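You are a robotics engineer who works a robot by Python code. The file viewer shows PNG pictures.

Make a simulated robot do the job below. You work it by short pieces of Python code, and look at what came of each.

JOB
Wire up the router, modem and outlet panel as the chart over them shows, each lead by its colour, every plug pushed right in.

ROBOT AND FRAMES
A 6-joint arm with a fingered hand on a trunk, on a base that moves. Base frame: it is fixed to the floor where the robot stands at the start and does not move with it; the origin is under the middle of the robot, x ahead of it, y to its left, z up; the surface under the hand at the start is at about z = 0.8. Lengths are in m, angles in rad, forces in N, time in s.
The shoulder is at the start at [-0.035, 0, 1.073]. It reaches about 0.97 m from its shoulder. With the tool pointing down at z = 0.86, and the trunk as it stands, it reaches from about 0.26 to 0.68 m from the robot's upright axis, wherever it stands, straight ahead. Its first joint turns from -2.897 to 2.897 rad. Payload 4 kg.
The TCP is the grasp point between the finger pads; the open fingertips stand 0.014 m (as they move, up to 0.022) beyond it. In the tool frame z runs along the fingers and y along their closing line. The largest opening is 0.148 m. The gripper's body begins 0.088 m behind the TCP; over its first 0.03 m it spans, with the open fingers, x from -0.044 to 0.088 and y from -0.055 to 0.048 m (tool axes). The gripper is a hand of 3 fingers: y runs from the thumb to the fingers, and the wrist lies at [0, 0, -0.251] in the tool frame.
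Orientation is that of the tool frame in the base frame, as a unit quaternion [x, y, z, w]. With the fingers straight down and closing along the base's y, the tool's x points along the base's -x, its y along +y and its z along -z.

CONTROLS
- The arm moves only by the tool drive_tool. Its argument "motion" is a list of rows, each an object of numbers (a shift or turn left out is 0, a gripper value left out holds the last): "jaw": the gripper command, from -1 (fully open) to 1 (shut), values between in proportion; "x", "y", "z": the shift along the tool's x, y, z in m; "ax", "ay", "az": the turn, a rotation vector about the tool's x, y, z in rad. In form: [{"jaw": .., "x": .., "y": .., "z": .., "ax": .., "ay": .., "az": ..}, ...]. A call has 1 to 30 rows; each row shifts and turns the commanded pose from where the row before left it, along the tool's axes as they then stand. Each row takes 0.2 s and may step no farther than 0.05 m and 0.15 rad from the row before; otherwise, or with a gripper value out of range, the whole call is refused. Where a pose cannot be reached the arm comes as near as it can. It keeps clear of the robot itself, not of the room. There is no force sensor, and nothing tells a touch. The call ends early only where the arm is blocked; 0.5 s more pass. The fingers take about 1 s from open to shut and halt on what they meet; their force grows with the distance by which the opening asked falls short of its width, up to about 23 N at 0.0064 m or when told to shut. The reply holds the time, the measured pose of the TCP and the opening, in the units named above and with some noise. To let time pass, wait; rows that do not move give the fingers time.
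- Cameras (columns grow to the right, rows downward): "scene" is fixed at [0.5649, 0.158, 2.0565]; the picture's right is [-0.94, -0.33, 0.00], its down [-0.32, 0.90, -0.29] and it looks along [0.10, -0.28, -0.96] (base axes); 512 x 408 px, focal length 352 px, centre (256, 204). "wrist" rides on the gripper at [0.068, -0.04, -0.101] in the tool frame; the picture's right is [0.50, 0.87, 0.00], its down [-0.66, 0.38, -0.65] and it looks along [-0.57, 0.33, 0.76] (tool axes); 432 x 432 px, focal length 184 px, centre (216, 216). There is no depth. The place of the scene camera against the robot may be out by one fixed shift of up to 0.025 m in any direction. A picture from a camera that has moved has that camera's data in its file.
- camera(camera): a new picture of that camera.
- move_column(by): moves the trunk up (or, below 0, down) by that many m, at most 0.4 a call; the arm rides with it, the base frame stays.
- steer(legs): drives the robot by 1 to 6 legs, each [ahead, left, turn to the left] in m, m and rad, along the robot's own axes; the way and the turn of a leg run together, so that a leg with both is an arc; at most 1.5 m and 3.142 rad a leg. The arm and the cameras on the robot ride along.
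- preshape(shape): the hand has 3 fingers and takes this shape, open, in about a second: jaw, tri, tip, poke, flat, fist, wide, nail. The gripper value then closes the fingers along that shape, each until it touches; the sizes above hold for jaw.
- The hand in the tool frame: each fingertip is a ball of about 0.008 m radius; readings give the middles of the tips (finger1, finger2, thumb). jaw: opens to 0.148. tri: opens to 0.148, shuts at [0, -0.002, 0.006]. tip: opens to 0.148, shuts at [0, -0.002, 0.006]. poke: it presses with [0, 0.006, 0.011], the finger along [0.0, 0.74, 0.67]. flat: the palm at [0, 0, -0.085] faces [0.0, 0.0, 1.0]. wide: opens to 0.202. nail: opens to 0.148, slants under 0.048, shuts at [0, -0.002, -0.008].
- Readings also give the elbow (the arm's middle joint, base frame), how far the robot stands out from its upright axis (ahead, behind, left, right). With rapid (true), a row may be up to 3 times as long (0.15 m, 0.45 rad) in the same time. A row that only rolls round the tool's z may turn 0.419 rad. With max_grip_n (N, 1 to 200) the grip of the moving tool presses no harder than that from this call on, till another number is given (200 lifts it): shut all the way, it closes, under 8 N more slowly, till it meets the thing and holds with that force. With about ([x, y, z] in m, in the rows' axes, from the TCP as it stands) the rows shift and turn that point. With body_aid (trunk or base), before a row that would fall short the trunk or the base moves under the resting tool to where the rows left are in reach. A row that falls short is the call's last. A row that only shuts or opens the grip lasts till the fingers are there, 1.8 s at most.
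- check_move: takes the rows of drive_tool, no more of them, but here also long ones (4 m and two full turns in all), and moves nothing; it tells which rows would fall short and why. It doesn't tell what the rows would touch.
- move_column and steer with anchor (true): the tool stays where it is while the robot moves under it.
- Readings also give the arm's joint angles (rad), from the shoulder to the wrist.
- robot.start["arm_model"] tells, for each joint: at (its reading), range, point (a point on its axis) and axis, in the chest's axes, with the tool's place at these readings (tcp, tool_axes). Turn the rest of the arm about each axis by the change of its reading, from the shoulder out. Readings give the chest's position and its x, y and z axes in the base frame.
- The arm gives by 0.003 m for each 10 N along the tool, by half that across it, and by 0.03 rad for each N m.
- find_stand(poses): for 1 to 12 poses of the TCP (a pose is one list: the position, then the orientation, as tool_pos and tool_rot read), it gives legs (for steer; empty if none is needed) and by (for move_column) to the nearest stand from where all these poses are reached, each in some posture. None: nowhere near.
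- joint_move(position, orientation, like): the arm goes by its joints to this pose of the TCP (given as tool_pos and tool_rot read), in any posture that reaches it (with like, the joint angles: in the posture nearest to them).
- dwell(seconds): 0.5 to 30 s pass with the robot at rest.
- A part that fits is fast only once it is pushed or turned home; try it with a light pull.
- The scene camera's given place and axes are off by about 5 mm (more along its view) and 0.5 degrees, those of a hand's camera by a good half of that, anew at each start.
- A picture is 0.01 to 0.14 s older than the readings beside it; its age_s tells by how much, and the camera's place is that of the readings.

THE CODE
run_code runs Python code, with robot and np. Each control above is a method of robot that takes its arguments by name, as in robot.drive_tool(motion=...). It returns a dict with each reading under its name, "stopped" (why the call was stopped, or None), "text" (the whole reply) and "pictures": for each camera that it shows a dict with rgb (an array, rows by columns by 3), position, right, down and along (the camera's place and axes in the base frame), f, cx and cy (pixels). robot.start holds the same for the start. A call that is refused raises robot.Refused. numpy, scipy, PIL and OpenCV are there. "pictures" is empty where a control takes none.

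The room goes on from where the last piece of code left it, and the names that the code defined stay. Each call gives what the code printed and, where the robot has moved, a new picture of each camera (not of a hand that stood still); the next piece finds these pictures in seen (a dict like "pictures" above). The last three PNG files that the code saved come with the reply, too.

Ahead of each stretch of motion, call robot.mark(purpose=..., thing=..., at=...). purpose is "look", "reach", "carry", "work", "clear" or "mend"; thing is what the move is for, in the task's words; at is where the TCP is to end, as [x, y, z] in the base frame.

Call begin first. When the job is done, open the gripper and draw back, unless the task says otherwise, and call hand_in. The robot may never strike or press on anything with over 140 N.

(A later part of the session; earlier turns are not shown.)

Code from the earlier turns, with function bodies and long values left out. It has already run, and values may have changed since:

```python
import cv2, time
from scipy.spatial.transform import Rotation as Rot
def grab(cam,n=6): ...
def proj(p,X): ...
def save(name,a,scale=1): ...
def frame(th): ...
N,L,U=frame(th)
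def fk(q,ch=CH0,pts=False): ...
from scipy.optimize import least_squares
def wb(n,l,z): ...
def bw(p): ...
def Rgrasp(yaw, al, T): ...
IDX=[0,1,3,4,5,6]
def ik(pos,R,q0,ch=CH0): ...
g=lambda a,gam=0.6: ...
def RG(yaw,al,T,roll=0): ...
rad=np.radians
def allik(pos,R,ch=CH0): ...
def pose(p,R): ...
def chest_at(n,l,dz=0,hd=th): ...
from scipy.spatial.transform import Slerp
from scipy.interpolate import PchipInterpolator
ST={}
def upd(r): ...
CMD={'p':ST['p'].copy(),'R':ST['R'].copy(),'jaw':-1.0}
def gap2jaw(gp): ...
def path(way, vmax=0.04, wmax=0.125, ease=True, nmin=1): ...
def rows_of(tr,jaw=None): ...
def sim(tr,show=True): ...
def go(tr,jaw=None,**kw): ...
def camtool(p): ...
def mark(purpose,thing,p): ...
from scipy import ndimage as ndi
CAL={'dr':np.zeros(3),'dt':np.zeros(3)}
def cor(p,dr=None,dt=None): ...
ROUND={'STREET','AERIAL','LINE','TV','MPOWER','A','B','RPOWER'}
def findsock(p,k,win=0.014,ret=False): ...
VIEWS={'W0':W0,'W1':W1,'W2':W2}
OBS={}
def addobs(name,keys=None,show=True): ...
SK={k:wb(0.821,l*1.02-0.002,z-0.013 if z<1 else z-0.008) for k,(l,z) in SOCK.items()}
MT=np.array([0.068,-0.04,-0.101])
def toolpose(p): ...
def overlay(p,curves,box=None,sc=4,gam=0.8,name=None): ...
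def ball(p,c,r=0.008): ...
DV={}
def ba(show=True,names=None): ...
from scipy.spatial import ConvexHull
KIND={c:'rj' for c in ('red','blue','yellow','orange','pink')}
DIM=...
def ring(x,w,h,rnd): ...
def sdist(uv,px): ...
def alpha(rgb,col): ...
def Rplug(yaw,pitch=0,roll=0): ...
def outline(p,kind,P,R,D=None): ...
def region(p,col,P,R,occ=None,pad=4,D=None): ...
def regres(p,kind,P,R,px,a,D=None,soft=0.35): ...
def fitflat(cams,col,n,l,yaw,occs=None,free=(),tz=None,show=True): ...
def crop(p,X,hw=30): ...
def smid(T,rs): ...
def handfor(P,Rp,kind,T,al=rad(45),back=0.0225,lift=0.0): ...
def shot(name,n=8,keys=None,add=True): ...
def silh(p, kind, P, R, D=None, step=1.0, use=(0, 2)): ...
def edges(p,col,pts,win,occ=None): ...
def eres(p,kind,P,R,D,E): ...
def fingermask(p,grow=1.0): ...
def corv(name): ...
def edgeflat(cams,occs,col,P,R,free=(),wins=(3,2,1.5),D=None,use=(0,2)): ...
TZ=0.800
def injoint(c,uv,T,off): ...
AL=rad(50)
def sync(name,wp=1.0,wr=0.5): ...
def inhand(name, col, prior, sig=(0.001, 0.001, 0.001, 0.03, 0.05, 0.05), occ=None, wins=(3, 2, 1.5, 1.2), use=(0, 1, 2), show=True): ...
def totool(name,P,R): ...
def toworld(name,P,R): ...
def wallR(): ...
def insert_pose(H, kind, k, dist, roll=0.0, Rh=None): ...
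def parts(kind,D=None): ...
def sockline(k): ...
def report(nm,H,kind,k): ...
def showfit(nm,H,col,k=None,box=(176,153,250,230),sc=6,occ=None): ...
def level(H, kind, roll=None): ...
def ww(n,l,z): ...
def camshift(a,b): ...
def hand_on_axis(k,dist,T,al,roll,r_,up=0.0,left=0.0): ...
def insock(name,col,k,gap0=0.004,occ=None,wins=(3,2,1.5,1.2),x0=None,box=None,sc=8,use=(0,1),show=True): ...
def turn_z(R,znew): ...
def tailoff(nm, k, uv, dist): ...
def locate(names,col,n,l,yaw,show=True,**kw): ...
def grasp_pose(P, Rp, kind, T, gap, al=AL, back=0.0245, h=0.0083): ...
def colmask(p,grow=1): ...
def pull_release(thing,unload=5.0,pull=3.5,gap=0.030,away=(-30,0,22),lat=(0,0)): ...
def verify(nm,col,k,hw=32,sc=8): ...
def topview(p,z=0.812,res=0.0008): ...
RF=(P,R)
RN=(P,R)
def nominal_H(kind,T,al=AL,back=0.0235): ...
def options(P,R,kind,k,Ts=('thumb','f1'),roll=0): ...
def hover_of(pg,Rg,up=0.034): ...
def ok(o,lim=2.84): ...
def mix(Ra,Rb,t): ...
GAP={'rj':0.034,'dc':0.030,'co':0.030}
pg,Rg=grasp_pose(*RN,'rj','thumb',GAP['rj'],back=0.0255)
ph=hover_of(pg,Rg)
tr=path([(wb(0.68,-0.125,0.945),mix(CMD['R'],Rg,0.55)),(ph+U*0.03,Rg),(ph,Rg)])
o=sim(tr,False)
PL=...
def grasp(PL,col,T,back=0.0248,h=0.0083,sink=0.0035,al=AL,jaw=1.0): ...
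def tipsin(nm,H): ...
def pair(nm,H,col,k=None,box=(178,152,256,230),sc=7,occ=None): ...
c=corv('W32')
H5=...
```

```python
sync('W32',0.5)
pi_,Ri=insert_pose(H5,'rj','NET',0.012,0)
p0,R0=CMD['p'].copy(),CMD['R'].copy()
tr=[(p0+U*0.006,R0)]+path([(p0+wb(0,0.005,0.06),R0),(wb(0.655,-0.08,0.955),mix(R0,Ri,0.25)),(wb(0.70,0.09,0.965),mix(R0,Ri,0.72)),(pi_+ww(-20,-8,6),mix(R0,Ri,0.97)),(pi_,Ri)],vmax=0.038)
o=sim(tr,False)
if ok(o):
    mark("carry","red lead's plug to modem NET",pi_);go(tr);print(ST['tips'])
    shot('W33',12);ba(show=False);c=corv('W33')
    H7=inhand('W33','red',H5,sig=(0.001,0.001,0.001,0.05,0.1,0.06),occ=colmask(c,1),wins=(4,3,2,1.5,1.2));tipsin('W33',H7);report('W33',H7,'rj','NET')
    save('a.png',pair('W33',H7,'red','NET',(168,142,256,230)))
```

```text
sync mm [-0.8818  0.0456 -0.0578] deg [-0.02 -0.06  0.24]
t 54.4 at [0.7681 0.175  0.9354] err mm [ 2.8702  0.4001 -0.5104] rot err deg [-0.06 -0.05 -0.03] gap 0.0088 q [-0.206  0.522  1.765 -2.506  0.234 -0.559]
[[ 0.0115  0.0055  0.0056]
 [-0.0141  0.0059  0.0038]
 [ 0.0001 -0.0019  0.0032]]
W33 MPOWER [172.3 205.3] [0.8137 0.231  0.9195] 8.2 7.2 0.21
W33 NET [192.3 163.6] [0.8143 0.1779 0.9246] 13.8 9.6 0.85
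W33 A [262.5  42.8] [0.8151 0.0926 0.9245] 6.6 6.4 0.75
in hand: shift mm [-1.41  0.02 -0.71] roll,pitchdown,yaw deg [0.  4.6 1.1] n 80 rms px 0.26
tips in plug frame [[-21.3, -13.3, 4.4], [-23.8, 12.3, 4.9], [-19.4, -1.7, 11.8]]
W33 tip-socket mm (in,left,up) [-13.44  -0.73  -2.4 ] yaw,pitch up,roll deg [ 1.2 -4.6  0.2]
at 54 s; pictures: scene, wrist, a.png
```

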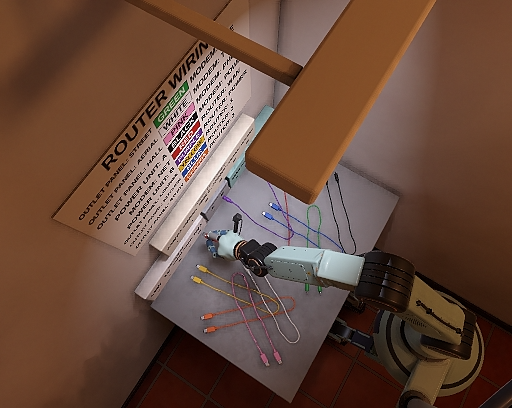

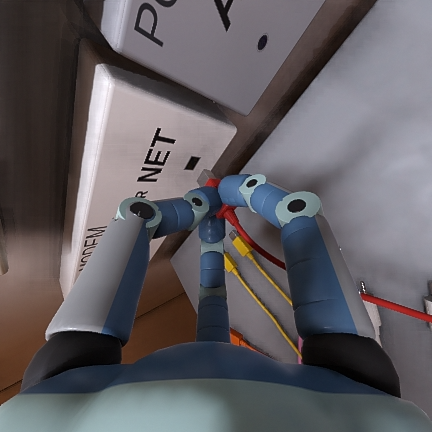

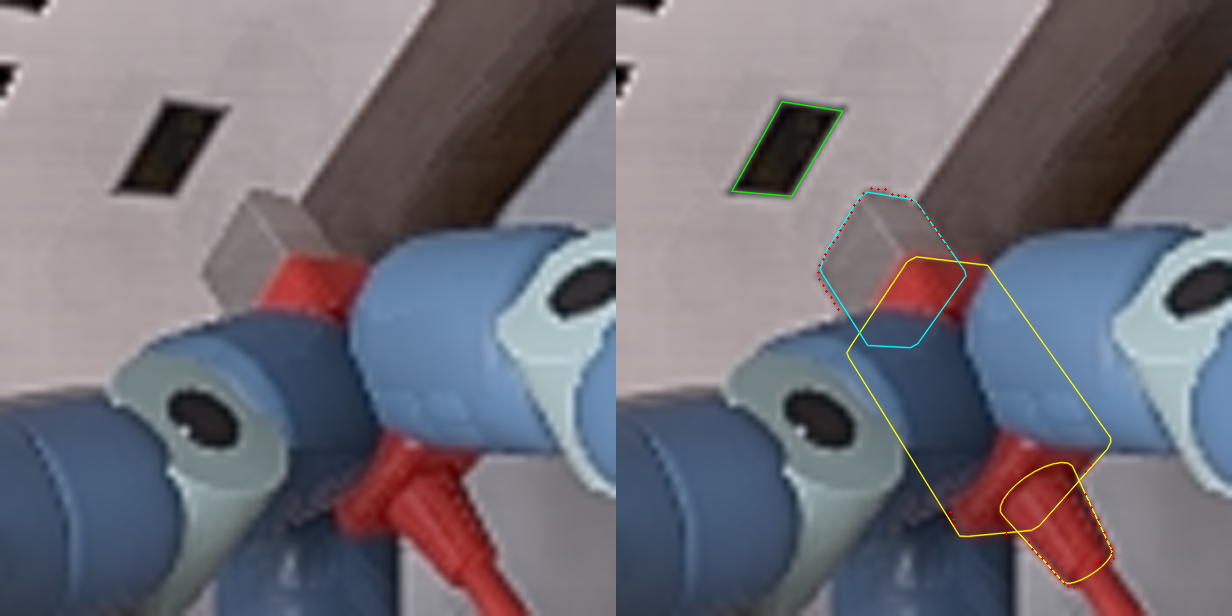

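```python
OBS.pop(('W33','MPOWER'),None)
def addobs(name,keys=None,show=True):
    got=[]
    for k in (keys or SK):
        if k in FILLED: continue
        o=findsock(VIEWS[name],k)
        if not o or o['con']<0.6: continue
        good=(5.7<o['w']<7.1 and 5.7<o['h']<7.1) if k in ROUND and k not in COAX else (12.7<o['w']<13.9 and 8.9<o['h']<10) if k not in ROUND else (3.5<o['w']<7.1 and abs(o['w']-o['h'])<0.9)
        if good: OBS[(name,k)]=o['uv'];got.append(k)
    if show: print(name,'sockets',got)
COAX={'STREET','AERIAL','LINE','TV'};FILLED={'B','RPOWER'}
def silh(p,kind,P,R,D=None,step=1.0,use=(0,2)):
    V=parts(kind,D);pr=[proj(p,P+v@R.T) for v in V];out=[];eqs=[ConvexHull(x) for x in pr]
    for i in use:
        h=eqs[i].vertices;j=1 if i==0 else 0;eq=eqs[j].equations
        for a,b in zip(h,np.roll(h,-1)):
            ln=np.linalg.norm(pr[i][b]-pr[i][a]);k=max(int(round(ln/step)),1)
            for t in (np.arange(k)+.5)/k:
                x=pr[i][a]*(1-t)+pr[i][b]*t
                if -(eq[:,:2]@x+eq[:,2]).max()>-1.2: continue
                e=(pr[i][b]-pr[i][a])/max(ln,1e-9);out.append((i,a,b,t,x,np.array([e[1],-e[0]]),min(ln/k,1.0)))
    return out
ba(show=False)
c=corv('W31');edgeflat([c],[colmask(c,2)],'red',*PL,('Lb','w','h','Lt','tw','th','Lr'),use=(0,1,2),wins=(1.5,1.2))
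c=corv('W32');edgeflat([c],[colmask(c,1)],'red',*toworld('W32',*H5),('Lb','w','h','Lt','tw','th','Lr'),use=(0,1,2),wins=(1.5,1.2))
c=corv('W21');o=~ndi.binary_dilation(np.ones((432,432),bool));o[168:]=True
P,R,D=edgeflat([c],[o],'blue',wb(0.6737,-0.0619,0.8063),Rplug(0.01),('Lb','w','h','Lt','tw','th'),use=(0,1,2),wins=(2,1.5,1.2))
c=corv('W24');P2,R2,D2=edgeflat([c],[None],'blue',wb(0.6737,-0.0619,0.8063),Rplug(0.01),('Lb','w','h','Lt','tw','th'),use=(0,1,2),wins=(3,2,1.5,1.2))
save('a.png',np.hstack([overlay(corv('W21'),outline(corv('W21'),'rj',P,R,D),(240,85,330,175),7),overlay(c,outline(c,'rj',P2,R2,D2),(265,110,345,190),7)[:560].repeat(1,0) if False else cv2.resize(overlay(c,outline(c,'rj',P2,R2,D2),(265,110,345,190),7),(630,630))]))
```

```text
red front [ 0.6339 -0.1894  0.8061] yaw -40.6 table 0.8 {'Lb': 27.0, 'w': 15.2, 'h': 12.2, 'Lt': 13.1, 'tw': 13.3, 'th': 7.0, 'Lr': 9.6} rms px 0.15 [133]
red front [ 0.636  -0.1898  0.806 ] yaw -43.0 table 0.8 {'Lb': 26.9, 'w': 15.6, 'h': 11.9, 'Lt': 13.2, 'tw': 13.6, 'th': 7.0, 'Lr': 9.5} rms px 0.18 [102]
blue front [ 0.6744 -0.0604  0.8069] yaw 1.2 table 0.8 {'Lb': 27.0, 'w': 14.3, 'h': 13.8, 'Lt': 12.6, 'tw': 11.0, 'th': 10.7} rms px 0.19 [247]
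blue front [ 0.6747 -0.0614  0.8088] yaw 1.3 table 0.8 {'Lb': 26.6, 'w': 13.2, 'h': 17.6, 'Lt': 11.6, 'tw': 13.2, 'th': 1.3} rms px 0.16 [204]
at 54 s; pictures: a.png
```

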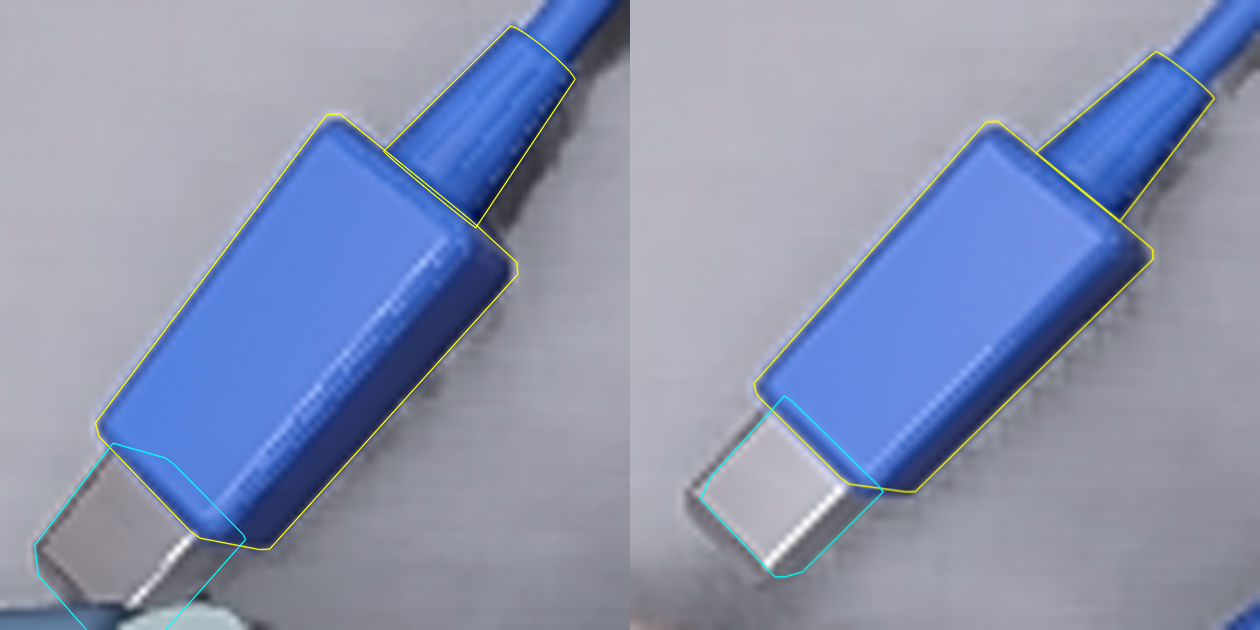

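```python
DIM['rj'].update(Lb=0.027,w=0.0152,h=0.0123,Lt=0.0134,tw=0.0126,th=0.0083,Lr=0.0096,ch=0.0011)
c=corv('W32');H5=inhand('W32','red',H5,sig=(0.002,0.002,0.0005,0.03,0.03,0.1),occ=colmask(c,1),wins=(2,1.5,1.2));tipsin('W32',H5);print(bw(toworld('W32',*H5)[0]),bw(toworld('W32',*H5)[1][:,0]))
c=corv('W33')
for sig in ((0.003,0.003,0.003,0.1,0.2,0.2),(0.0015,0.001,0.0015,0.05,0.1,0.06)):
    H7=inhand('W33','red',H5,sig=sig,occ=colmask(c,1),wins=(4,3,2,1.5,1.2,1.2));tipsin('W33',H7);report('W33',H7,'rj','NET')
save('a.png',np.hstack([showfit('W32',H5,'red',None,(188,162,250,230),10),showfit('W33',H7,'red',None,(188,162,250,230),10)]))
```

```text
in hand: shift mm [ 0.55 -0.12  0.09] roll,pitchdown,yaw deg [0.2 1.5 1. ] n 100 rms px 0.23
tips in plug frame [[-22.9, -14.8, 3.0], [-24.7, 14.5, 1.7], [-12.1, -0.6, 17.8]]
[ 0.636  -0.1898  0.8055] [ 0.739  -0.6728 -0.0348]
in hand: shift mm [-1.7  -0.14 -0.27] roll,pitchdown,yaw deg [0.1 4.8 1.7] n 96 rms px 0.21
tips in plug frame [[-22.0, -12.9, 3.8], [-23.8, 12.7, 4.1], [-20.0, -1.4, 11.2]]
W33 tip-socket mm (in,left,up) [-12.68   0.46  -3.77] yaw,pitch up,roll deg [ 2.8 -6.3  0.6]
in hand: shift mm [-1.6  -0.02 -0.45] roll,pitchdown,yaw deg [0.1 4.6 1.6] n 96 rms px 0.21
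tips in plug frame [[-22.1, -13.0, 4.0], [-23.9, 12.6, 4.3], [-20.1, -1.5, 11.4]]
W33 tip-socket mm (in,left,up) [-12.57   0.53  -3.87] yaw,pitch up,roll deg [ 2.7 -6.1  0.5]
at 54 s; pictures: a.png
```

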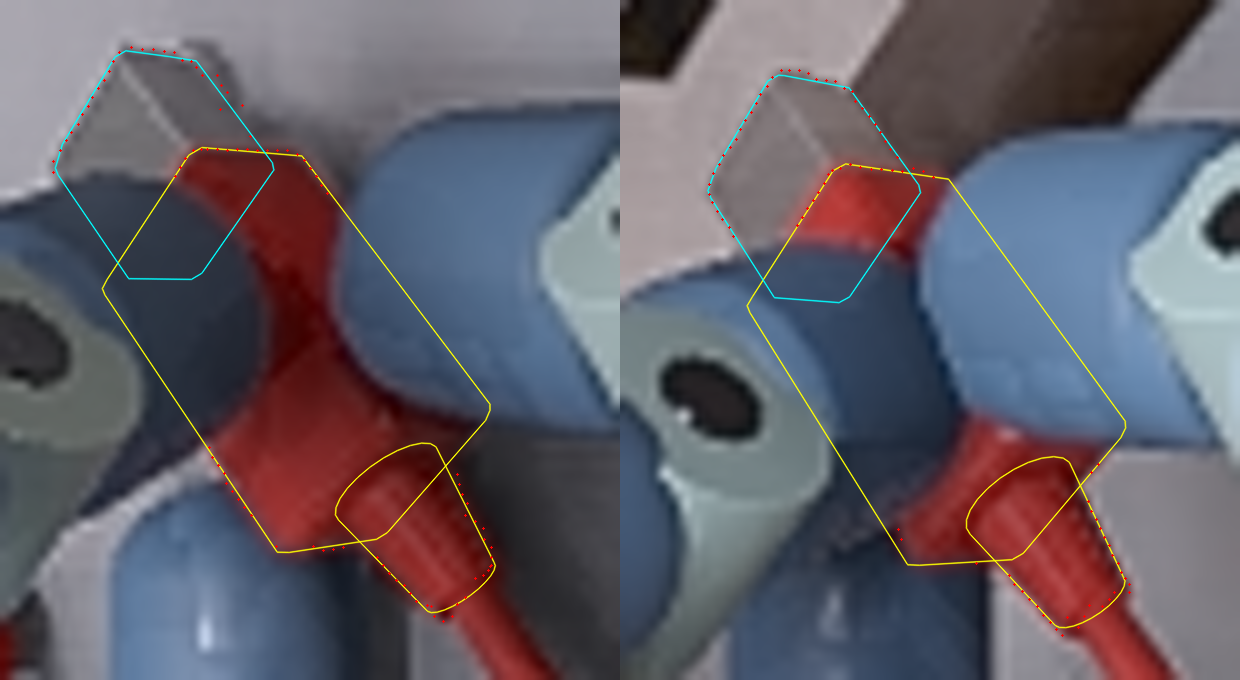

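```python
SIG=(0.0015,0.001,0.0015,0.05,0.1,0.06)
def reference(nm,col,H0,occ=None):
    # flat fit (the plug is still on the table) and free fit of the same picture: their difference is the fit's bias
    c=corv(nm);occ=colmask(c,1) if occ is None else occ
    P,R=toworld(nm,*H0);P,R,_=edgeflat([c],[occ],col,P,R,use=(0,1,2),wins=(3,2,1.5,1.2))
    Hf=totool(nm,P,R);Hb=inhand(nm,col,Hf,sig=SIG,occ=occ,wins=(1.5,1.2))
    return dict(flat=Hf,free=Hb,dP=Hb[1].T@(Hf[0]-Hb[0]),dR=Hb[1].T@Hf[1])
def unbias(H,ref,w=1.0):
    return H[0]+H[1]@ref['dP']*w,H[1]@Rot.from_rotvec(Rot.from_matrix(ref['dR']).as_rotvec()*w).as_matrix()
REF=reference('W32','red',H5)
H7=inhand('W33','red',REF['free'],sig=SIG,occ=colmask(c,1),wins=(4,3,2,1.5,1.2,1.2));HU=unbias(H7,REF);report('W33',HU,'rj','NET')
sync('W33',1.0)
pi_,Ri=insert_pose(HU,'rj','NET',0.0,0)
tr=[(pi_+ww(-7,0,0),mix(CMD['R'],Ri,0.7)),(pi_+ww(-3,0,0),Ri),(pi_+ww(-0.5,0,0),Ri),(pi_+ww(1.5,0,0),Ri)]
o=sim(tr,True)
```

```text
red front [ 0.6356 -0.1898  0.8062] yaw -43.3 table 0.8 {} rms px 0.26 [103]
in hand: shift mm [ 0.15 -0.19  0.31] roll,pitchdown,yaw deg [0.6 2.3 1.2] n 101 rms px 0.23
in hand: shift mm [-1.5   0.1  -0.63] roll,pitchdown,yaw deg [-0.   4.4  1.4] n 96 rms px 0.21
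W33 tip-socket mm (in,left,up) [-12.67  -0.04  -2.74] yaw,pitch up,roll deg [ 1.5 -3.9 -0.2]
sync mm [ 0.7642 -0.8242  0.3236] deg [ 0.01 -0.03  0.01]
[[-0.21  0.53  1.77 -2.58  0.3  -0.47  0.    0.77  0.17  0.94  0.57  0.17  1.09]
 [-0.22  0.54  1.77 -2.59  0.33 -0.45  0.    0.77  0.17  0.94  0.57  0.17  1.08]
 [-0.21  0.55  1.76 -2.59  0.33 -0.45  0.    0.78  0.17  0.94  0.57  0.17  1.08]
 [-0.21  0.55  1.75 -2.58  0.32 -0.46  0.    0.78  0.17  0.94  0.58  0.17  1.08]]
at 54 s; pictures: none, as the robot has not moved
```

```python
mark("work","red lead's plug into modem NET",pi_+ww(13,0,0))
go(tr);print(ST['tips'])
shot('W34',12,keys=['A','MPOWER','PHONE']);ba(show=False);c=corv('W34');camshift('W33','W34')
H8=inhand('W34','red',H7,sig=(0.001,0.001,0.001,0.03,0.05,0.05),occ=colmask(c,1),use=(0,1));HU=unbias(H8,REF);report('W34',HU,'rj','NET')
save('a.png',pair('W34',H8,'red','NET',(185,158,250,230),10))
```

```text
t 55.4 at [0.7805 0.1766 0.9357] err mm [ 1.237   1.7533 -0.8334] rot err deg [ 0.12 -0.11 -0.19] gap 0.0082 q [-0.216  0.555  1.754 -2.585  0.326 -0.452]
[[ 0.0115  0.0055  0.0056]
 [-0.0141  0.0059  0.0038]
 [-0.0001 -0.0033  0.0035]]
W34 sockets ['A', 'PHONE']
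hand moved mm [12.85  1.27 -1.4 ] told [13.99  0.12  0.62]
in hand: shift mm [-0.05  0.12  0.02] roll,pitchdown,yaw deg [ 0.1 -1.6 -0.7] n 60 rms px 0.23
W34 tip-socket mm (in,left,up) [ 1.08 -0.   -0.48] yaw,pitch up,roll deg [-0.7  1.8  0.3]
at 55 s; pictures: scene, wrist, a.png
```

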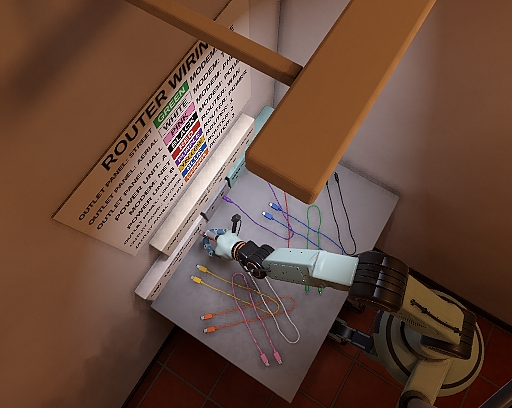

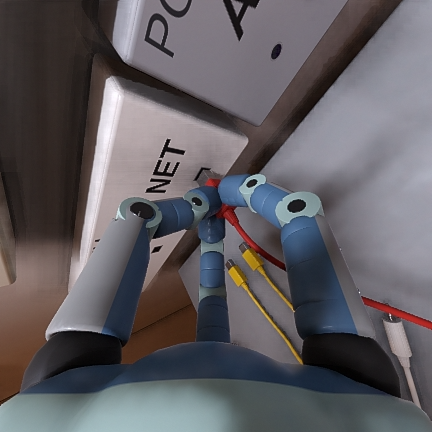

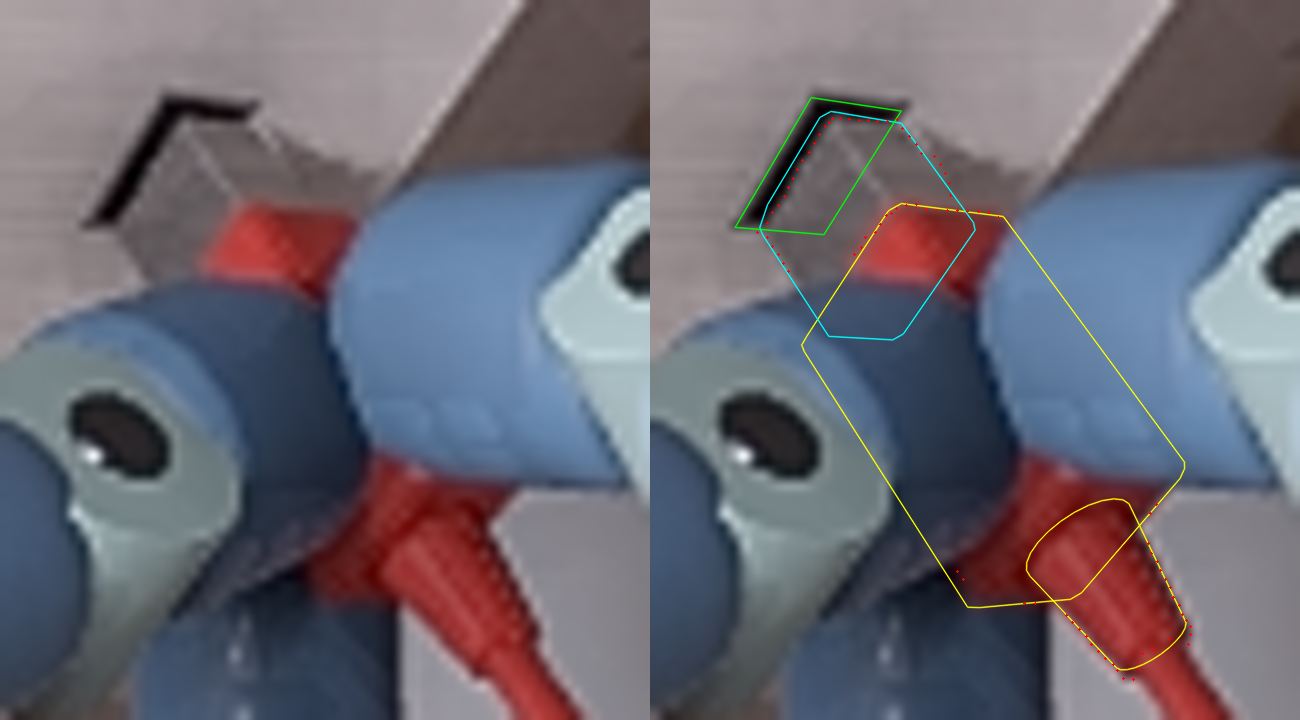

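```python
p0=CMD['p'].copy();Ri=CMD['R'].copy()
go([(p0+ww(2.5,0,0.4),Ri),(p0+ww(6,0,0.4),Ri)]);print(ST['tips'])
shot('W35',12,keys=['A','MPOWER','PHONE']);ba(show=False);c=corv('W35');camshift('W34','W35')
H9=inhand('W35','red',H8,sig=(0.002,0.001,0.001,0.03,0.05,0.05),occ=colmask(c,1),use=(0,1));HU=unbias(H9,REF);report('W35',HU,'rj','NET')
save('a.png',pair('W35',H9,'red','NET',(185,158,250,230),10))
```

```text
t 56.3 at [0.7835 0.1764 0.9358] err mm [-1.735   1.4705 -1.1334] rot err deg [ 0.12 -0.11 -0.19] gap 0.0078 q [-0.215  0.562  1.733 -2.567  0.316 -0.471]
[[ 0.0115  0.0055  0.0056]
 [-0.0141  0.0059  0.0038]
 [ 0.0003 -0.0014  0.0029]]
W35 sockets ['A', 'PHONE']
hand moved mm [ 4.55 -0.1   1.73] told [6.  0.  0.4]
in hand: shift mm [-0.04 -0.03 -0.28] roll,pitchdown,yaw deg [-0.1 -1.  -0.3] n 58 rms px 0.23
W35 tip-socket mm (in,left,up) [ 5.53 -0.48  1.56] yaw,pitch up,roll deg [-1.1  2.6  0.2]
at 56 s; pictures: scene, wrist, a.png
```

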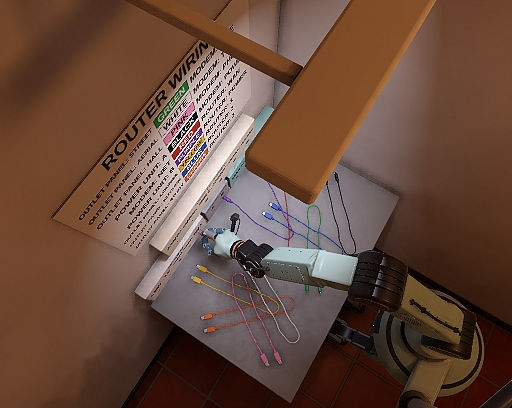

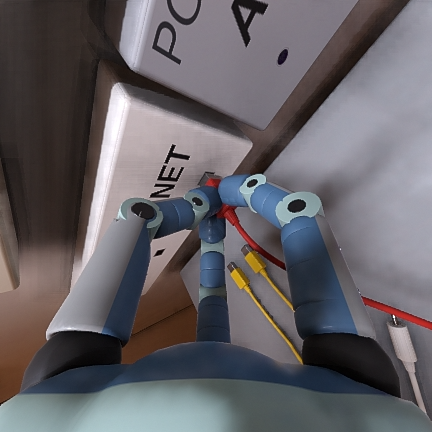

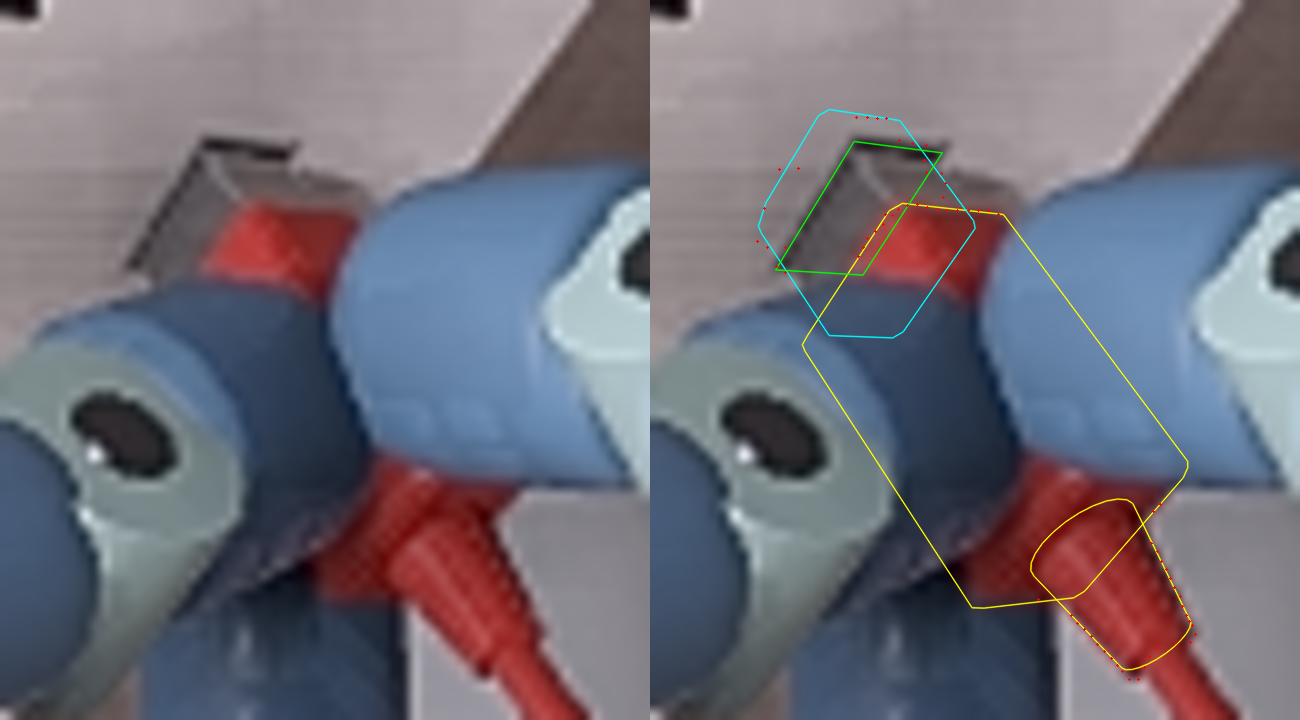

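```python
p0=CMD['p'].copy()
go([(p0+ww(3,-0.3,0.2),Ri),(p0+ww(6.5,-0.3,0.2),Ri),(p0+ww(10,-0.3,0.2),Ri)]);print(ST['tips'])
shot('W36',12,keys=['A','MPOWER','PHONE']);ba(show=False);c=corv('W36');camshift('W35','W36')
H10=inhand('W36','red',H9,sig=(0.003,0.001,0.001,0.03,0.05,0.05),occ=colmask(c,1),use=(0,1),wins=(4,3,2,1.5,1.2));HU=unbias(H10,REF);report('W36',HU,'rj','NET')
save('a.png',verify('W36','red','NET',34,9))
```

```text
t 57.3 at [0.7924 0.1782 0.937 ] err mm [-2.8223  3.5204 -0.1334] rot err deg [ 0.18 -0.03 -0.16] gap 0.0084 q [-0.211  0.576  1.7   -2.534  0.295 -0.506]
[[ 0.0128  0.0058  0.0053]
 [-0.0141  0.0059  0.0038]
 [ 0.0003 -0.0014  0.0029]]
W36 sockets ['A']
hand moved mm [7.73 0.21 0.44] told [10.  -0.3  0.2]
in hand: shift mm [-0.93 -0.54  0.16] roll,pitchdown,yaw deg [ 0.4  0.1 -2.2] n 62 rms px 0.25
W36 tip-socket mm (in,left,up) [12.3  -1.97  1.9 ] yaw,pitch up,roll deg [-3.2  2.3  0.6]
at 57 s; pictures: scene, wrist, a.png
```

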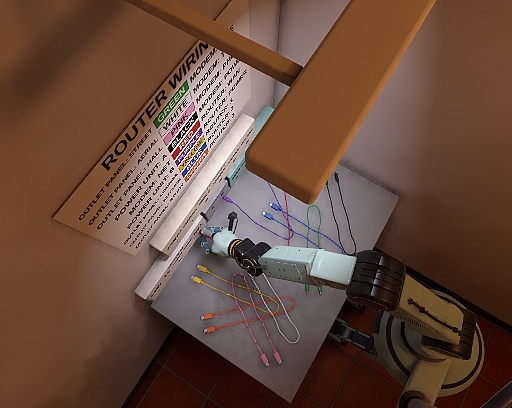

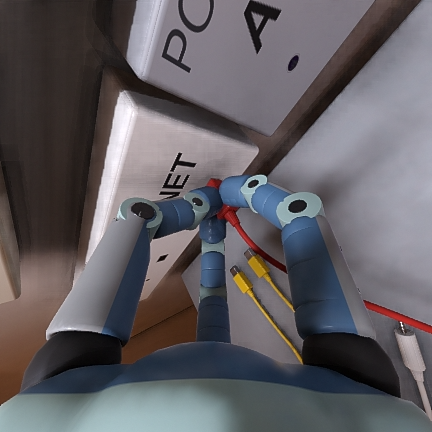

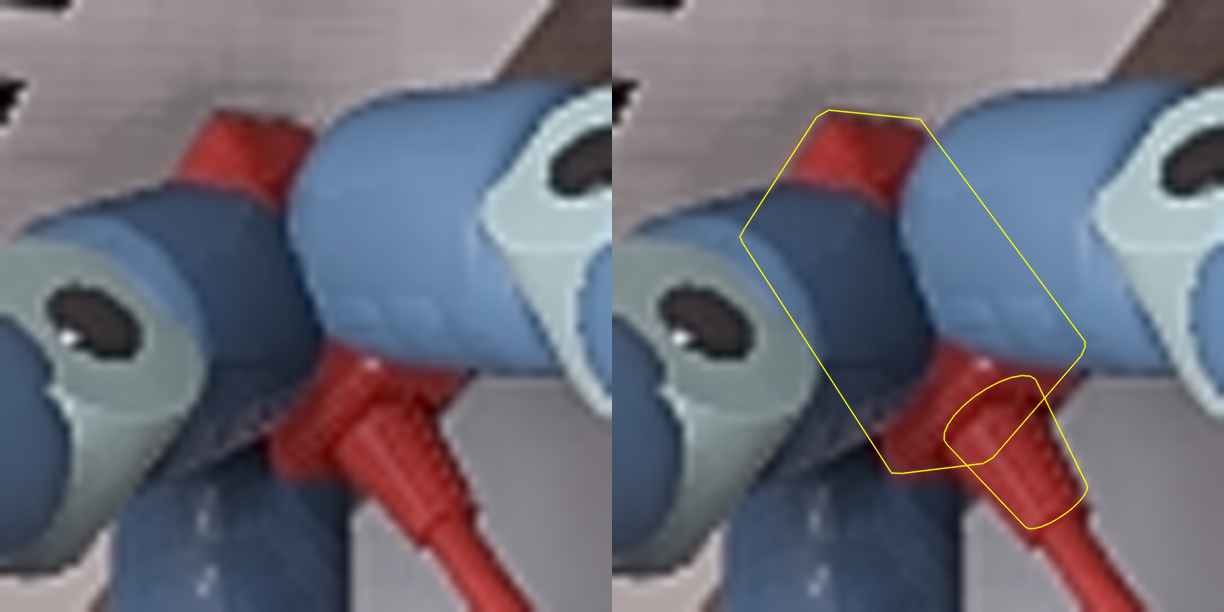

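```python
p0=CMD['p'].copy()
go([(p0+ww(3,-1.0,-0.2),Ri)])
shot('W37',8,keys=['A','MPOWER','PHONE']);ba(show=False);camshift('W36','W37')
im=verify('W37','red','NET',30,6)
pull_release("red lead's plug in modem NET",unload=5.0,pull=3.0,gap=0.034,lat=(0.7,0.5),away=(-30,-6,24))
FILLED.add('NET')
shot('W38',10);ba(show=False);save('a.png',np.vstack([im,verify('W38','red','NET',30,6)]))
x=insock('W38','red','NET',0.0,show=False,wins=(2,1.5,1.2))
S38=grab('scene',8);save('b.png',topview(S38,0.82))
```

```text
t 58.0 at [0.7941 0.1745 0.9379] err mm [-4.1578  0.7747  0.9666] rot err deg [ 0.23  0.38 -0.01] gap 0.0078 q [-0.209  0.579  1.691 -2.524  0.283 -0.52 ]
W37 sockets ['A', 'PHONE']
hand moved mm [ 1.09 -0.26  0.38] told [ 3.  -1.  -0.2]
t 58.8 at [0.7919 0.1763 0.9384] err mm [1.6772 2.0034 0.9666] rot err deg [ 0.24  0.05 -0.13] gap 0.0078 q [-0.213  0.572  1.705 -2.538  0.3   -0.503]
t 60.6 at [0.7591 0.1711 0.9619] err mm [-1.2268  2.9841  0.4666] rot err deg [ 0.28  0.02 -0.01] gap 0.0347 q [-0.216  0.466  1.829 -2.562  0.314 -0.475]
W38 sockets ['PHONE', 'MPOWER', 'A']
W38 NET gap mm -0.04 +- 0.33 yaw,pitch up [-1.6  1. ] [0.8 1.3] off [-0.13 -0.1 ] n 105 rms 0.18
at 61 s; pictures: scene, wrist, a.png, b.png
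```

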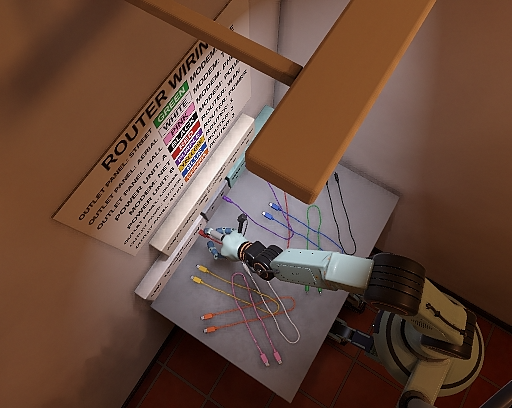

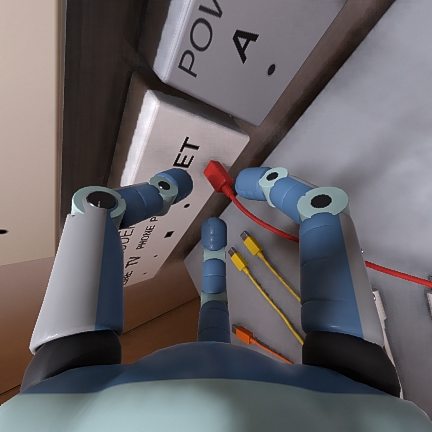

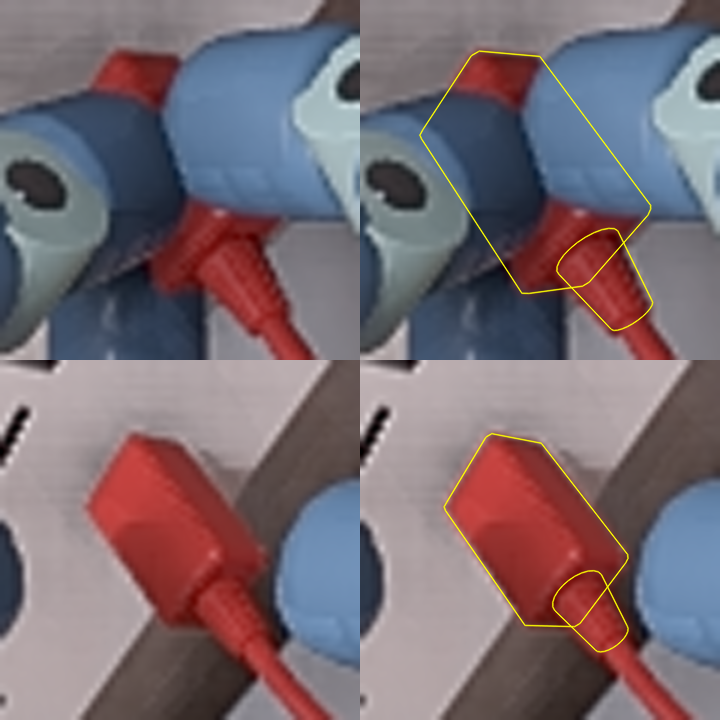

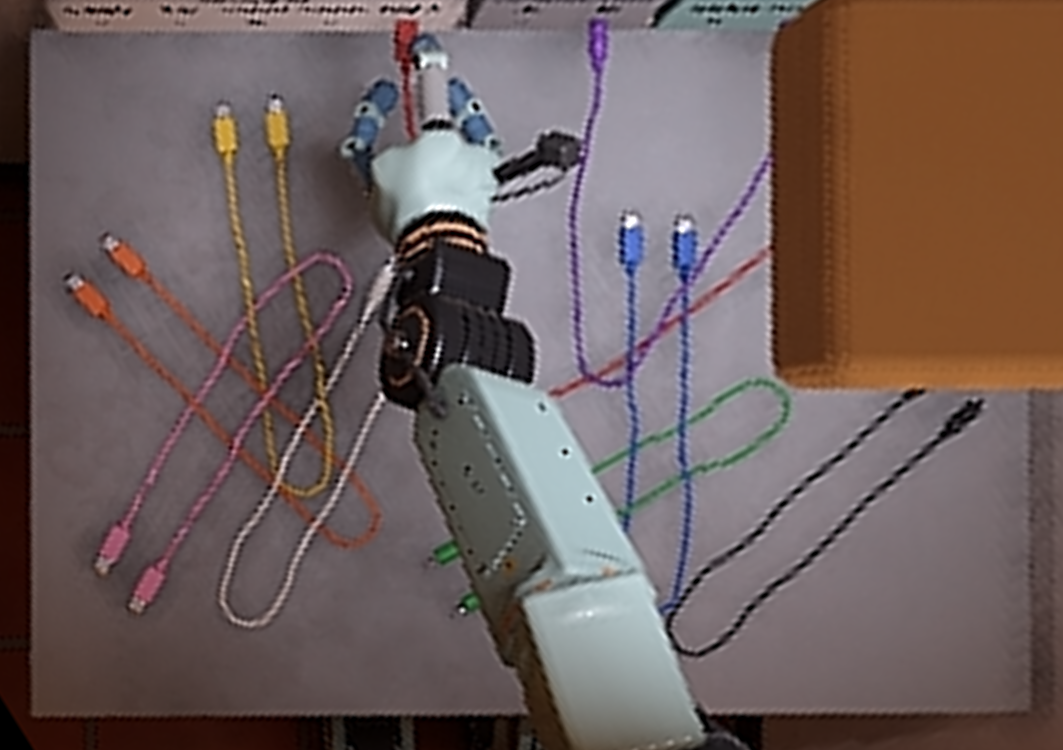

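```python
def ikpos(p,q,ch):
    def f(x):
        qq=q.copy();qq[[0,1,3]]=x;return fk(qq,ch)[0]-p
    s=least_squares(f,q[[0,1,3]]);qq=q.copy();qq[[0,1,3]]=s.x;return qq,np.linalg.norm(s.fun)
def jpath(pts,fr,Rend,qend,vmax=0.04,wmax=0.13,start=None,jmax=0.33):
    # TCP through pts; wrist joints blend to qend, having done the share fr at each point
    p0,R0,q0=start or (CMD['p'],CMD['R'],ST['q']);ch=ST['ch']
    q0,_=ik(p0,R0,q0,ch);qend,_=ik(pts[-1],Rend,qend,ch)
    ps=np.vstack([p0]+list(pts));fr=np.r_[0,fr]
    s=np.r_[0,np.cumsum(np.maximum(np.linalg.norm(np.diff(ps,axis=0),axis=1),0.25*np.diff(fr)*0.5))]
    Pp=PchipInterpolator(s,ps);F=PchipInterpolator(s,fr);ts=np.linspace(0,s[-1],41);q=q0.copy();Q=[];RR=[]
    for t in ts:
        q[4:]=q0[4:]+(qend[4:]-q0[4:])*F(t);q,e=ikpos(Pp(t),q,ch);Q.append(q.copy());RR.append(fk(q,ch)[1])
    Q=np.array(Q);RR=Rot.from_matrix(np.array(RR));PP=Pp(ts)
    cost=np.r_[0,np.cumsum(np.maximum.reduce([np.linalg.norm(np.diff(PP,axis=0),axis=1)/vmax,(RR[:-1].inv()*RR[1:]).magnitude()/wmax,np.abs(np.diff(Q,axis=0)).max(1)/jmax]))]
    n=int(np.ceil(cost[-1]+1.5));w=np.ones(n);w[0]=0.55;w[-1]=0.3;w[-2]=0.7
    t=np.interp(np.cumsum(w)/w.sum()*cost[-1],cost,ts);t=np.clip(t,0,ts[-1])
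    tr=list(zip(Pp(t),Slerp(ts,RR)(t).as_matrix()));tr[-1]=(np.array(pts[-1]),Rend)
    Qs=np.array([np.interp(t,ts,Q[:,i]) for i in range(7)]).T
    return tr,Qs
def showq(tr,Qs,step=1):
    for (p,R),q in list(zip(tr,Qs))[::step]: print(q[IDX].round(2),bw(p).round(3),'wrist',bw(p-0.251*R[:,2]).round(2),'z',bw(R[:,2]).round(2))
def pick(pos,R,near):
    s=allik(pos,R,ST['ch']);return min(s,key=lambda q:np.abs(q-near)[4:].sum())
sync('W38',1.0)
c=corv('W31');P,R,_=edgeflat([c],[colmask(c,2)],'red',*RF,use=(0,1));RF=(P,R)
pg,Rg=grasp_pose(*RF,'rj','thumb',GAP['rj'],back=0.0248);ph=hover_of(pg,Rg)
qg=pick(ph,Rg,ST['q'])
tr,Qs=jpath([wb(0.70,0.09,0.975),wb(0.66,-0.09,0.955),ph+U*0.03,ph],[0.2,0.7,1,1],Rg,qg);showq(tr,Qs,2)
pi_,Ri=insert_pose(nominal_H('rj','thumb',rad(54)),'rj','WAN',0.012,0)
qi=pick(pi_,Ri,qg)
tr2,Q2=jpath([wb(0.68,-0.14,0.92),wb(0.72,-0.075,0.965),pi_],[0.2,0.75,1],Ri,qi,start=(ph,Rg,qg));showq(tr2,Q2,2)
print(len(tr),len(tr2));print(robot.check_move(motion=rows_of((tr+tr2)[-30:]))['text'])
```

```text
sync mm [-1.2777  1.7877  0.2658] deg [ 0.32 -0.01 -0.04]
red front [ 0.6827 -0.1792  0.8062] yaw -56.4 table 0.8 {} rms px 0.23 [75]
[-0.2   0.43  1.88 -2.55  0.33 -0.47] [0.745 0.156 0.966] wrist [0.54 0.15 1.11] z [ 0.81  0.   -0.59]
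[-0.15  0.32  2.03 -2.44  0.37 -0.49] [0.703 0.097 0.975] wrist [0.5  0.12 1.13] z [ 0.79 -0.1  -0.6 ]
[-0.07  0.29  2.09 -2.31  0.43 -0.51] [0.68  0.028 0.972] wrist [0.49 0.09 1.12] z [ 0.76 -0.25 -0.61]
[ 0.01  0.32  2.09 -2.17  0.49 -0.53] [ 0.667 -0.044  0.964] wrist [0.49 0.06 1.12] z [ 0.69 -0.4  -0.6 ]
[ 0.08  0.39  2.03 -2.    0.56 -0.56] [ 0.657 -0.112  0.945] wrist [0.51 0.02 1.1 ] z [ 0.59 -0.54 -0.6 ]
[ 0.13  0.54  1.93 -1.84  0.63 -0.58] [ 0.651 -0.159  0.892] wrist [0.54 0.   1.05] z [ 0.45 -0.64 -0.62]
[ 0.13  0.62  1.89 -1.84  0.63 -0.58] [ 0.651 -0.16   0.856] wrist [ 0.54 -0.    1.02] z [ 0.42 -0.64 -0.64]
[ 0.13  0.58  1.89 -1.8   0.6  -0.65] [ 0.658 -0.157  0.875] wrist [ 0.55 -0.    1.04] z [ 0.44 -0.62 -0.65]
[ 0.16  0.46  1.84 -1.53  0.38 -1.1 ] [ 0.685 -0.134  0.928] wrist [ 0.56 -0.02  1.11] z [ 0.51 -0.47 -0.72]
[ 0.2   0.4   1.84 -1.28  0.17 -1.55] [ 0.698 -0.108  0.95 ] wrist [ 0.55 -0.03  1.14] z [ 0.58 -0.3  -0.75]
[ 0.23  0.38  1.86 -1.02 -0.04 -1.98] [ 0.713 -0.082  0.964] wrist [ 0.54 -0.05  1.15] z [ 0.67 -0.15 -0.72]
[ 0.24  0.44  1.84 -0.77 -0.25 -2.42] [ 0.743 -0.06   0.956] wrist [ 0.55 -0.05  1.12] z [ 0.77 -0.03 -0.64]
[ 0.23  0.53  1.8  -0.64 -0.35 -2.64] [ 0.767 -0.05   0.936] wrist [ 0.56 -0.05  1.08] z [ 0.81  0.01 -0.59]
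13 11
every row is in reach
fingertips at the last pose, as now bent (base frame): [[0.73, -0.241, 0.922], [0.74, -0.198, 0.923], [0.756, -0.224, 0.952]]
at 61 s; pictures: scene, wrist
```

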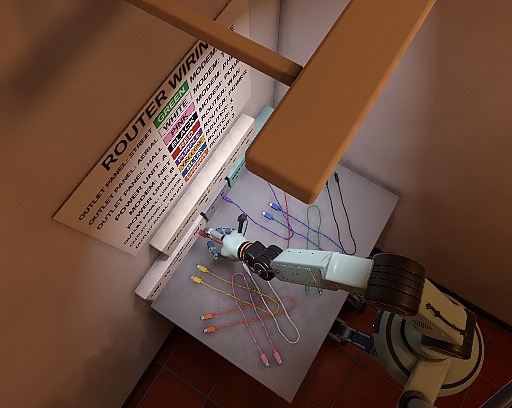

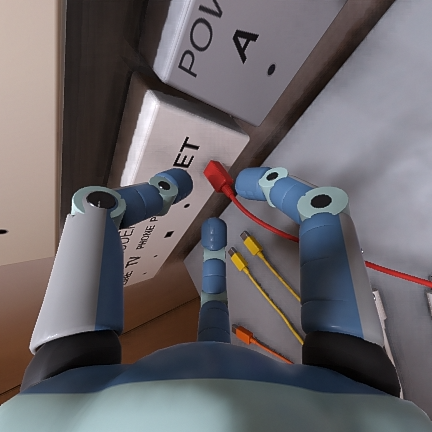

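```python
NV=[38]
def snap(n=10,keys=None):
    NV[0]+=1;nm='W%d'%NV[0];shot(nm,n,keys=keys)
    if any(a==nm for a,b in OBS): fitview(nm)
    return nm
def fitview(nm):
    ks=[b for a,b in OBS if a==nm];X=np.array([SK[k] for k in ks]);uv=np.array([OBS[(nm,k)] for k in ks]);sg=np.r_[[0.001]*3,[0.0007]*3]
    def f(d):
        e=((proj(cor(VIEWS[nm],CAL['dr']+d[:3],CAL['dt']+d[3:]),X)-uv)/0.2).ravel();return np.r_[e/(1+(e/2)**2)**0.25,d/sg]
    s=least_squares(f,np.zeros(6),x_scale=0.001);DV[nm]=s.x
    if np.abs(s.fun).max()>2.5: print('view fit',s.fun.round(1))
def look_plug(nm,col,PL,wins=(5,3,2,1.5),occ=None,hw=36,sc=6):
    c=corv(nm);o=occ if occ is not None else (colmask(c,2) if col!='blue' else fingermask(c))
    P,R,D=edgeflat([c],[o],col,*PL,use=(0,1),wins=wins)
    box=crop(c,P-R[:,0]*0.012,hw);save('a.png',np.hstack([overlay(c,[],box,sc),overlay(c,outline(c,KIND[col],P,R),box,sc)]))
    return P,R
mark("reach","red lead's second plug",pg);go(tr)
nm=snap();sync(nm,0.8);PL=look_plug(nm,'red',RF)
```

```text
t 63.7 at [ 0.6518 -0.1591  0.8548] err mm [ 1.2474  1.1095 -0.7463] rot err deg [-0.09 -0.2  -0.07] gap 0.0345 q [ 0.122  0.625  1.894 -1.843  0.635 -0.576]
W39 sockets ['1', '2', '3']
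sync mm [ 0.3603  0.2595 -1.6197] deg [-0.09 -0.16 -0.02]
red front [ 0.6891 -0.1732  0.8062] yaw -42.3 table 0.8 {} rms px 0.36 [57]
at 64 s; pictures: scene, wrist, a.png
```

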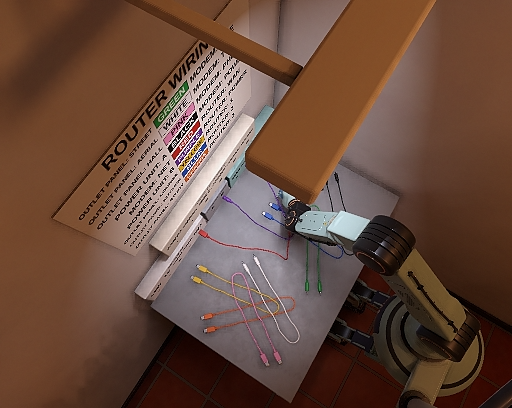

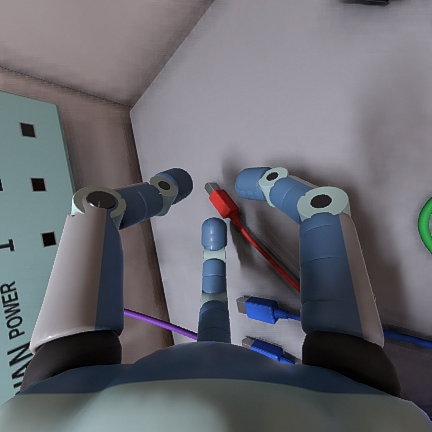

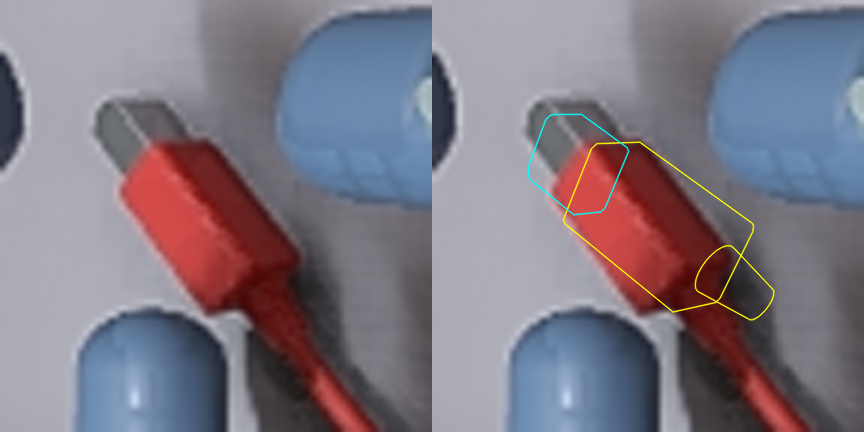

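```python
def edgeroll(cams,occs,col,n,l,yaw,roll,wins=(5,3,2,1.5),use=(0,1,2),free_roll=True,pitch=False):
    kind=KIND[col];D=DIM[kind];x=np.array([n,l,yaw*0.02,roll*0.008,0,0])
    def un(x):
        ro=x[3]/0.008;hz=(abs(np.cos(ro))*D['h']+abs(np.sin(ro))*D['w'])/2 if kind=='rj' else D['h']/2
        return wb(x[0],x[1],TZ+hz+x[5]),Rplug(x[2]/0.02,x[4]/0.02,ro)
    sg=np.array([0.005,0.005,0.005,0.003 if free_roll else 1e-6,0.002 if pitch else 1e-6,0.002 if pitch else 1e-6])
    for win in wins:
        P,R=un(x);E=[edges(c,col,silh(c,kind,P,R,use=use),win,o) for c,o in zip(cams,occs)];x0=x.copy()
        s=least_squares(lambda x:np.concatenate([eres(c,kind,*un(x),None,e) for c,e in zip(cams,E)]+[(x-x0)/sg]),x,x_scale=0.001);x=s.x
    print(col,'front',bw(un(x)[0]),'yaw',round(np.degrees(x[2]/0.02),1),'roll',round(np.degrees(x[3]/0.008),1),'pitch',round(np.degrees(x[4]/0.02),1),'rms',(0.3*np.sqrt(np.mean(s.fun**2))).round(2),[len(e) for e in E])
    return un(x)
c=corv(nm);o=colmask(c,2);ims=[]
for ro in (0,90):
    P,R=edgeroll([c],[o],'red',0.690,-0.178,rad(-57),rad(ro),free_roll=False)
    P,R=edgeroll([c],[o],'red',*bw(P)[:2],np.arctan2(R[:,0]@L,R[:,0]@N),rad(ro),wins=(2,1.5))
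    ims.append(overlay(c,outline(c,'rj',P,R),crop(c,P-R[:,0]*0.012,30),9))
save('a.png',np.hstack(ims))
```

```text
red front [ 0.6901 -0.1763  0.8061] yaw -57.8 roll 0.0 pitch 0.0 rms 0.33 [136]
red front [ 0.6901 -0.1763  0.8062] yaw -57.8 roll 0.0 pitch 0.0 rms 0.34 [136]
red front [ 0.688  -0.1757  0.8076] yaw -58.4 roll 90.0 pitch -0.0 rms 0.19 [137]
red front [ 0.6879 -0.1756  0.8077] yaw -58.4 roll 90.9 pitch -0.0 rms 0.19 [136]
at 64 s; pictures: a.png
```

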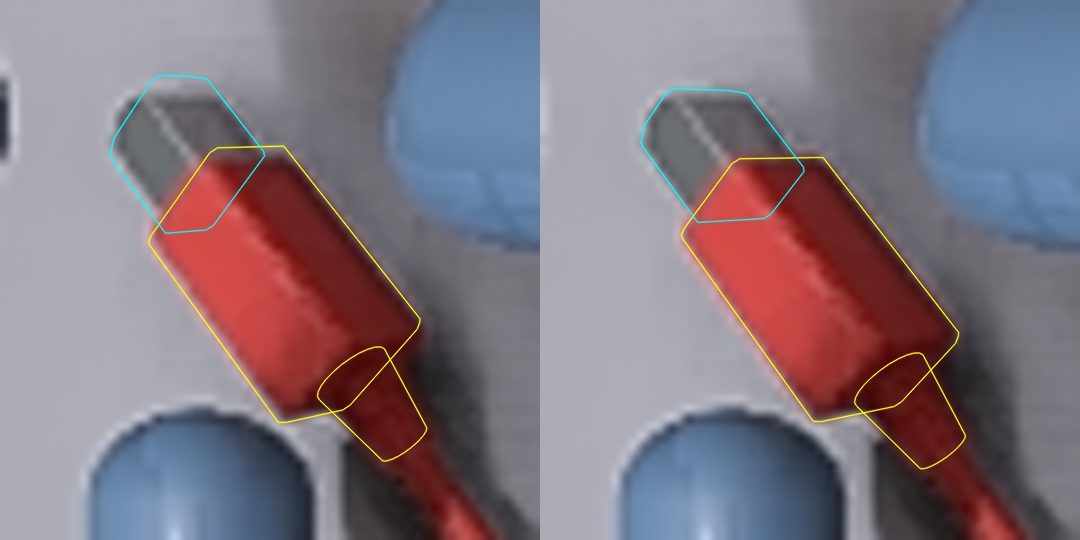

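```python
PL=(P,R)
Hn=nominal_H('rj','thumb',rad(56))
pi_,Ri=insert_pose(Hn,'rj','WAN',0.0,rad(-90));s=allik(pi_,Ri,ST['ch']);print([q[IDX].round(2) for q in s],bw(pi_-0.251*Ri[:,2]))
if s:
    grasp(PL,'red','thumb',back=0.0252,al=rad(52),sink=0.004)
    nm=snap();c=corv(nm);o=colmask(c,1)
    P,R=edgeroll([c],[o],'red',*bw(PL[0]+PL[1][:,0]*0.0015)[:2],np.arctan2(PL[1][:,0]@L,PL[1][:,0]@N),rad(90),free_roll=False,wins=(4,3,2,1.5,1.2))
    Hf=totool(nm,P,R);Hb=inhand(nm,'red',Hf,sig=SIG,occ=o,wins=(1.5,1.2));REF=dict(flat=Hf,free=Hb,dP=Hb[1].T@(Hf[0]-Hb[0]),dR=Hb[1].T@Hf[1])
    tipsin(nm,Hf);save('a.png',pair(nm,Hf,'red'))
```

```text
[array([-0.08,  0.86,  1.73, -2.44,  1.29, -1.82]), array([-0.08,  0.86,  1.73,  0.7 , -1.29,  1.32])] [0.5691 0.1005 0.9244]
t 65.4 at [ 0.6773 -0.1575  0.8182] err mm [ 0.9031 -0.6718  0.5381] rot err deg [-0.03 -0.04 -0.16] gap 0.0111 q [ 0.094  0.759  1.761 -1.806  0.695 -0.565]
[[ 0.0134  0.0078  0.0065]
 [-0.0146  0.0074  0.0076]
 [ 0.0003 -0.0127  0.0055]]
W40 sockets []
red front [ 0.6884 -0.1756  0.8076] yaw -57.6 roll 90.0 pitch -0.0 rms 0.19 [101]
in hand: shift mm [ 0.44 -0.62 -0.45] roll,pitchdown,yaw deg [ 0.1 -0.3  0.2] n 99 rms px 0.18
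tips in plug frame [[-21.0, -0.5, 13.0], [-19.5, -0.9, -15.0], [-9.0, 16.3, 0.1]]
at 65 s; pictures: scene, wrist, a.png
```

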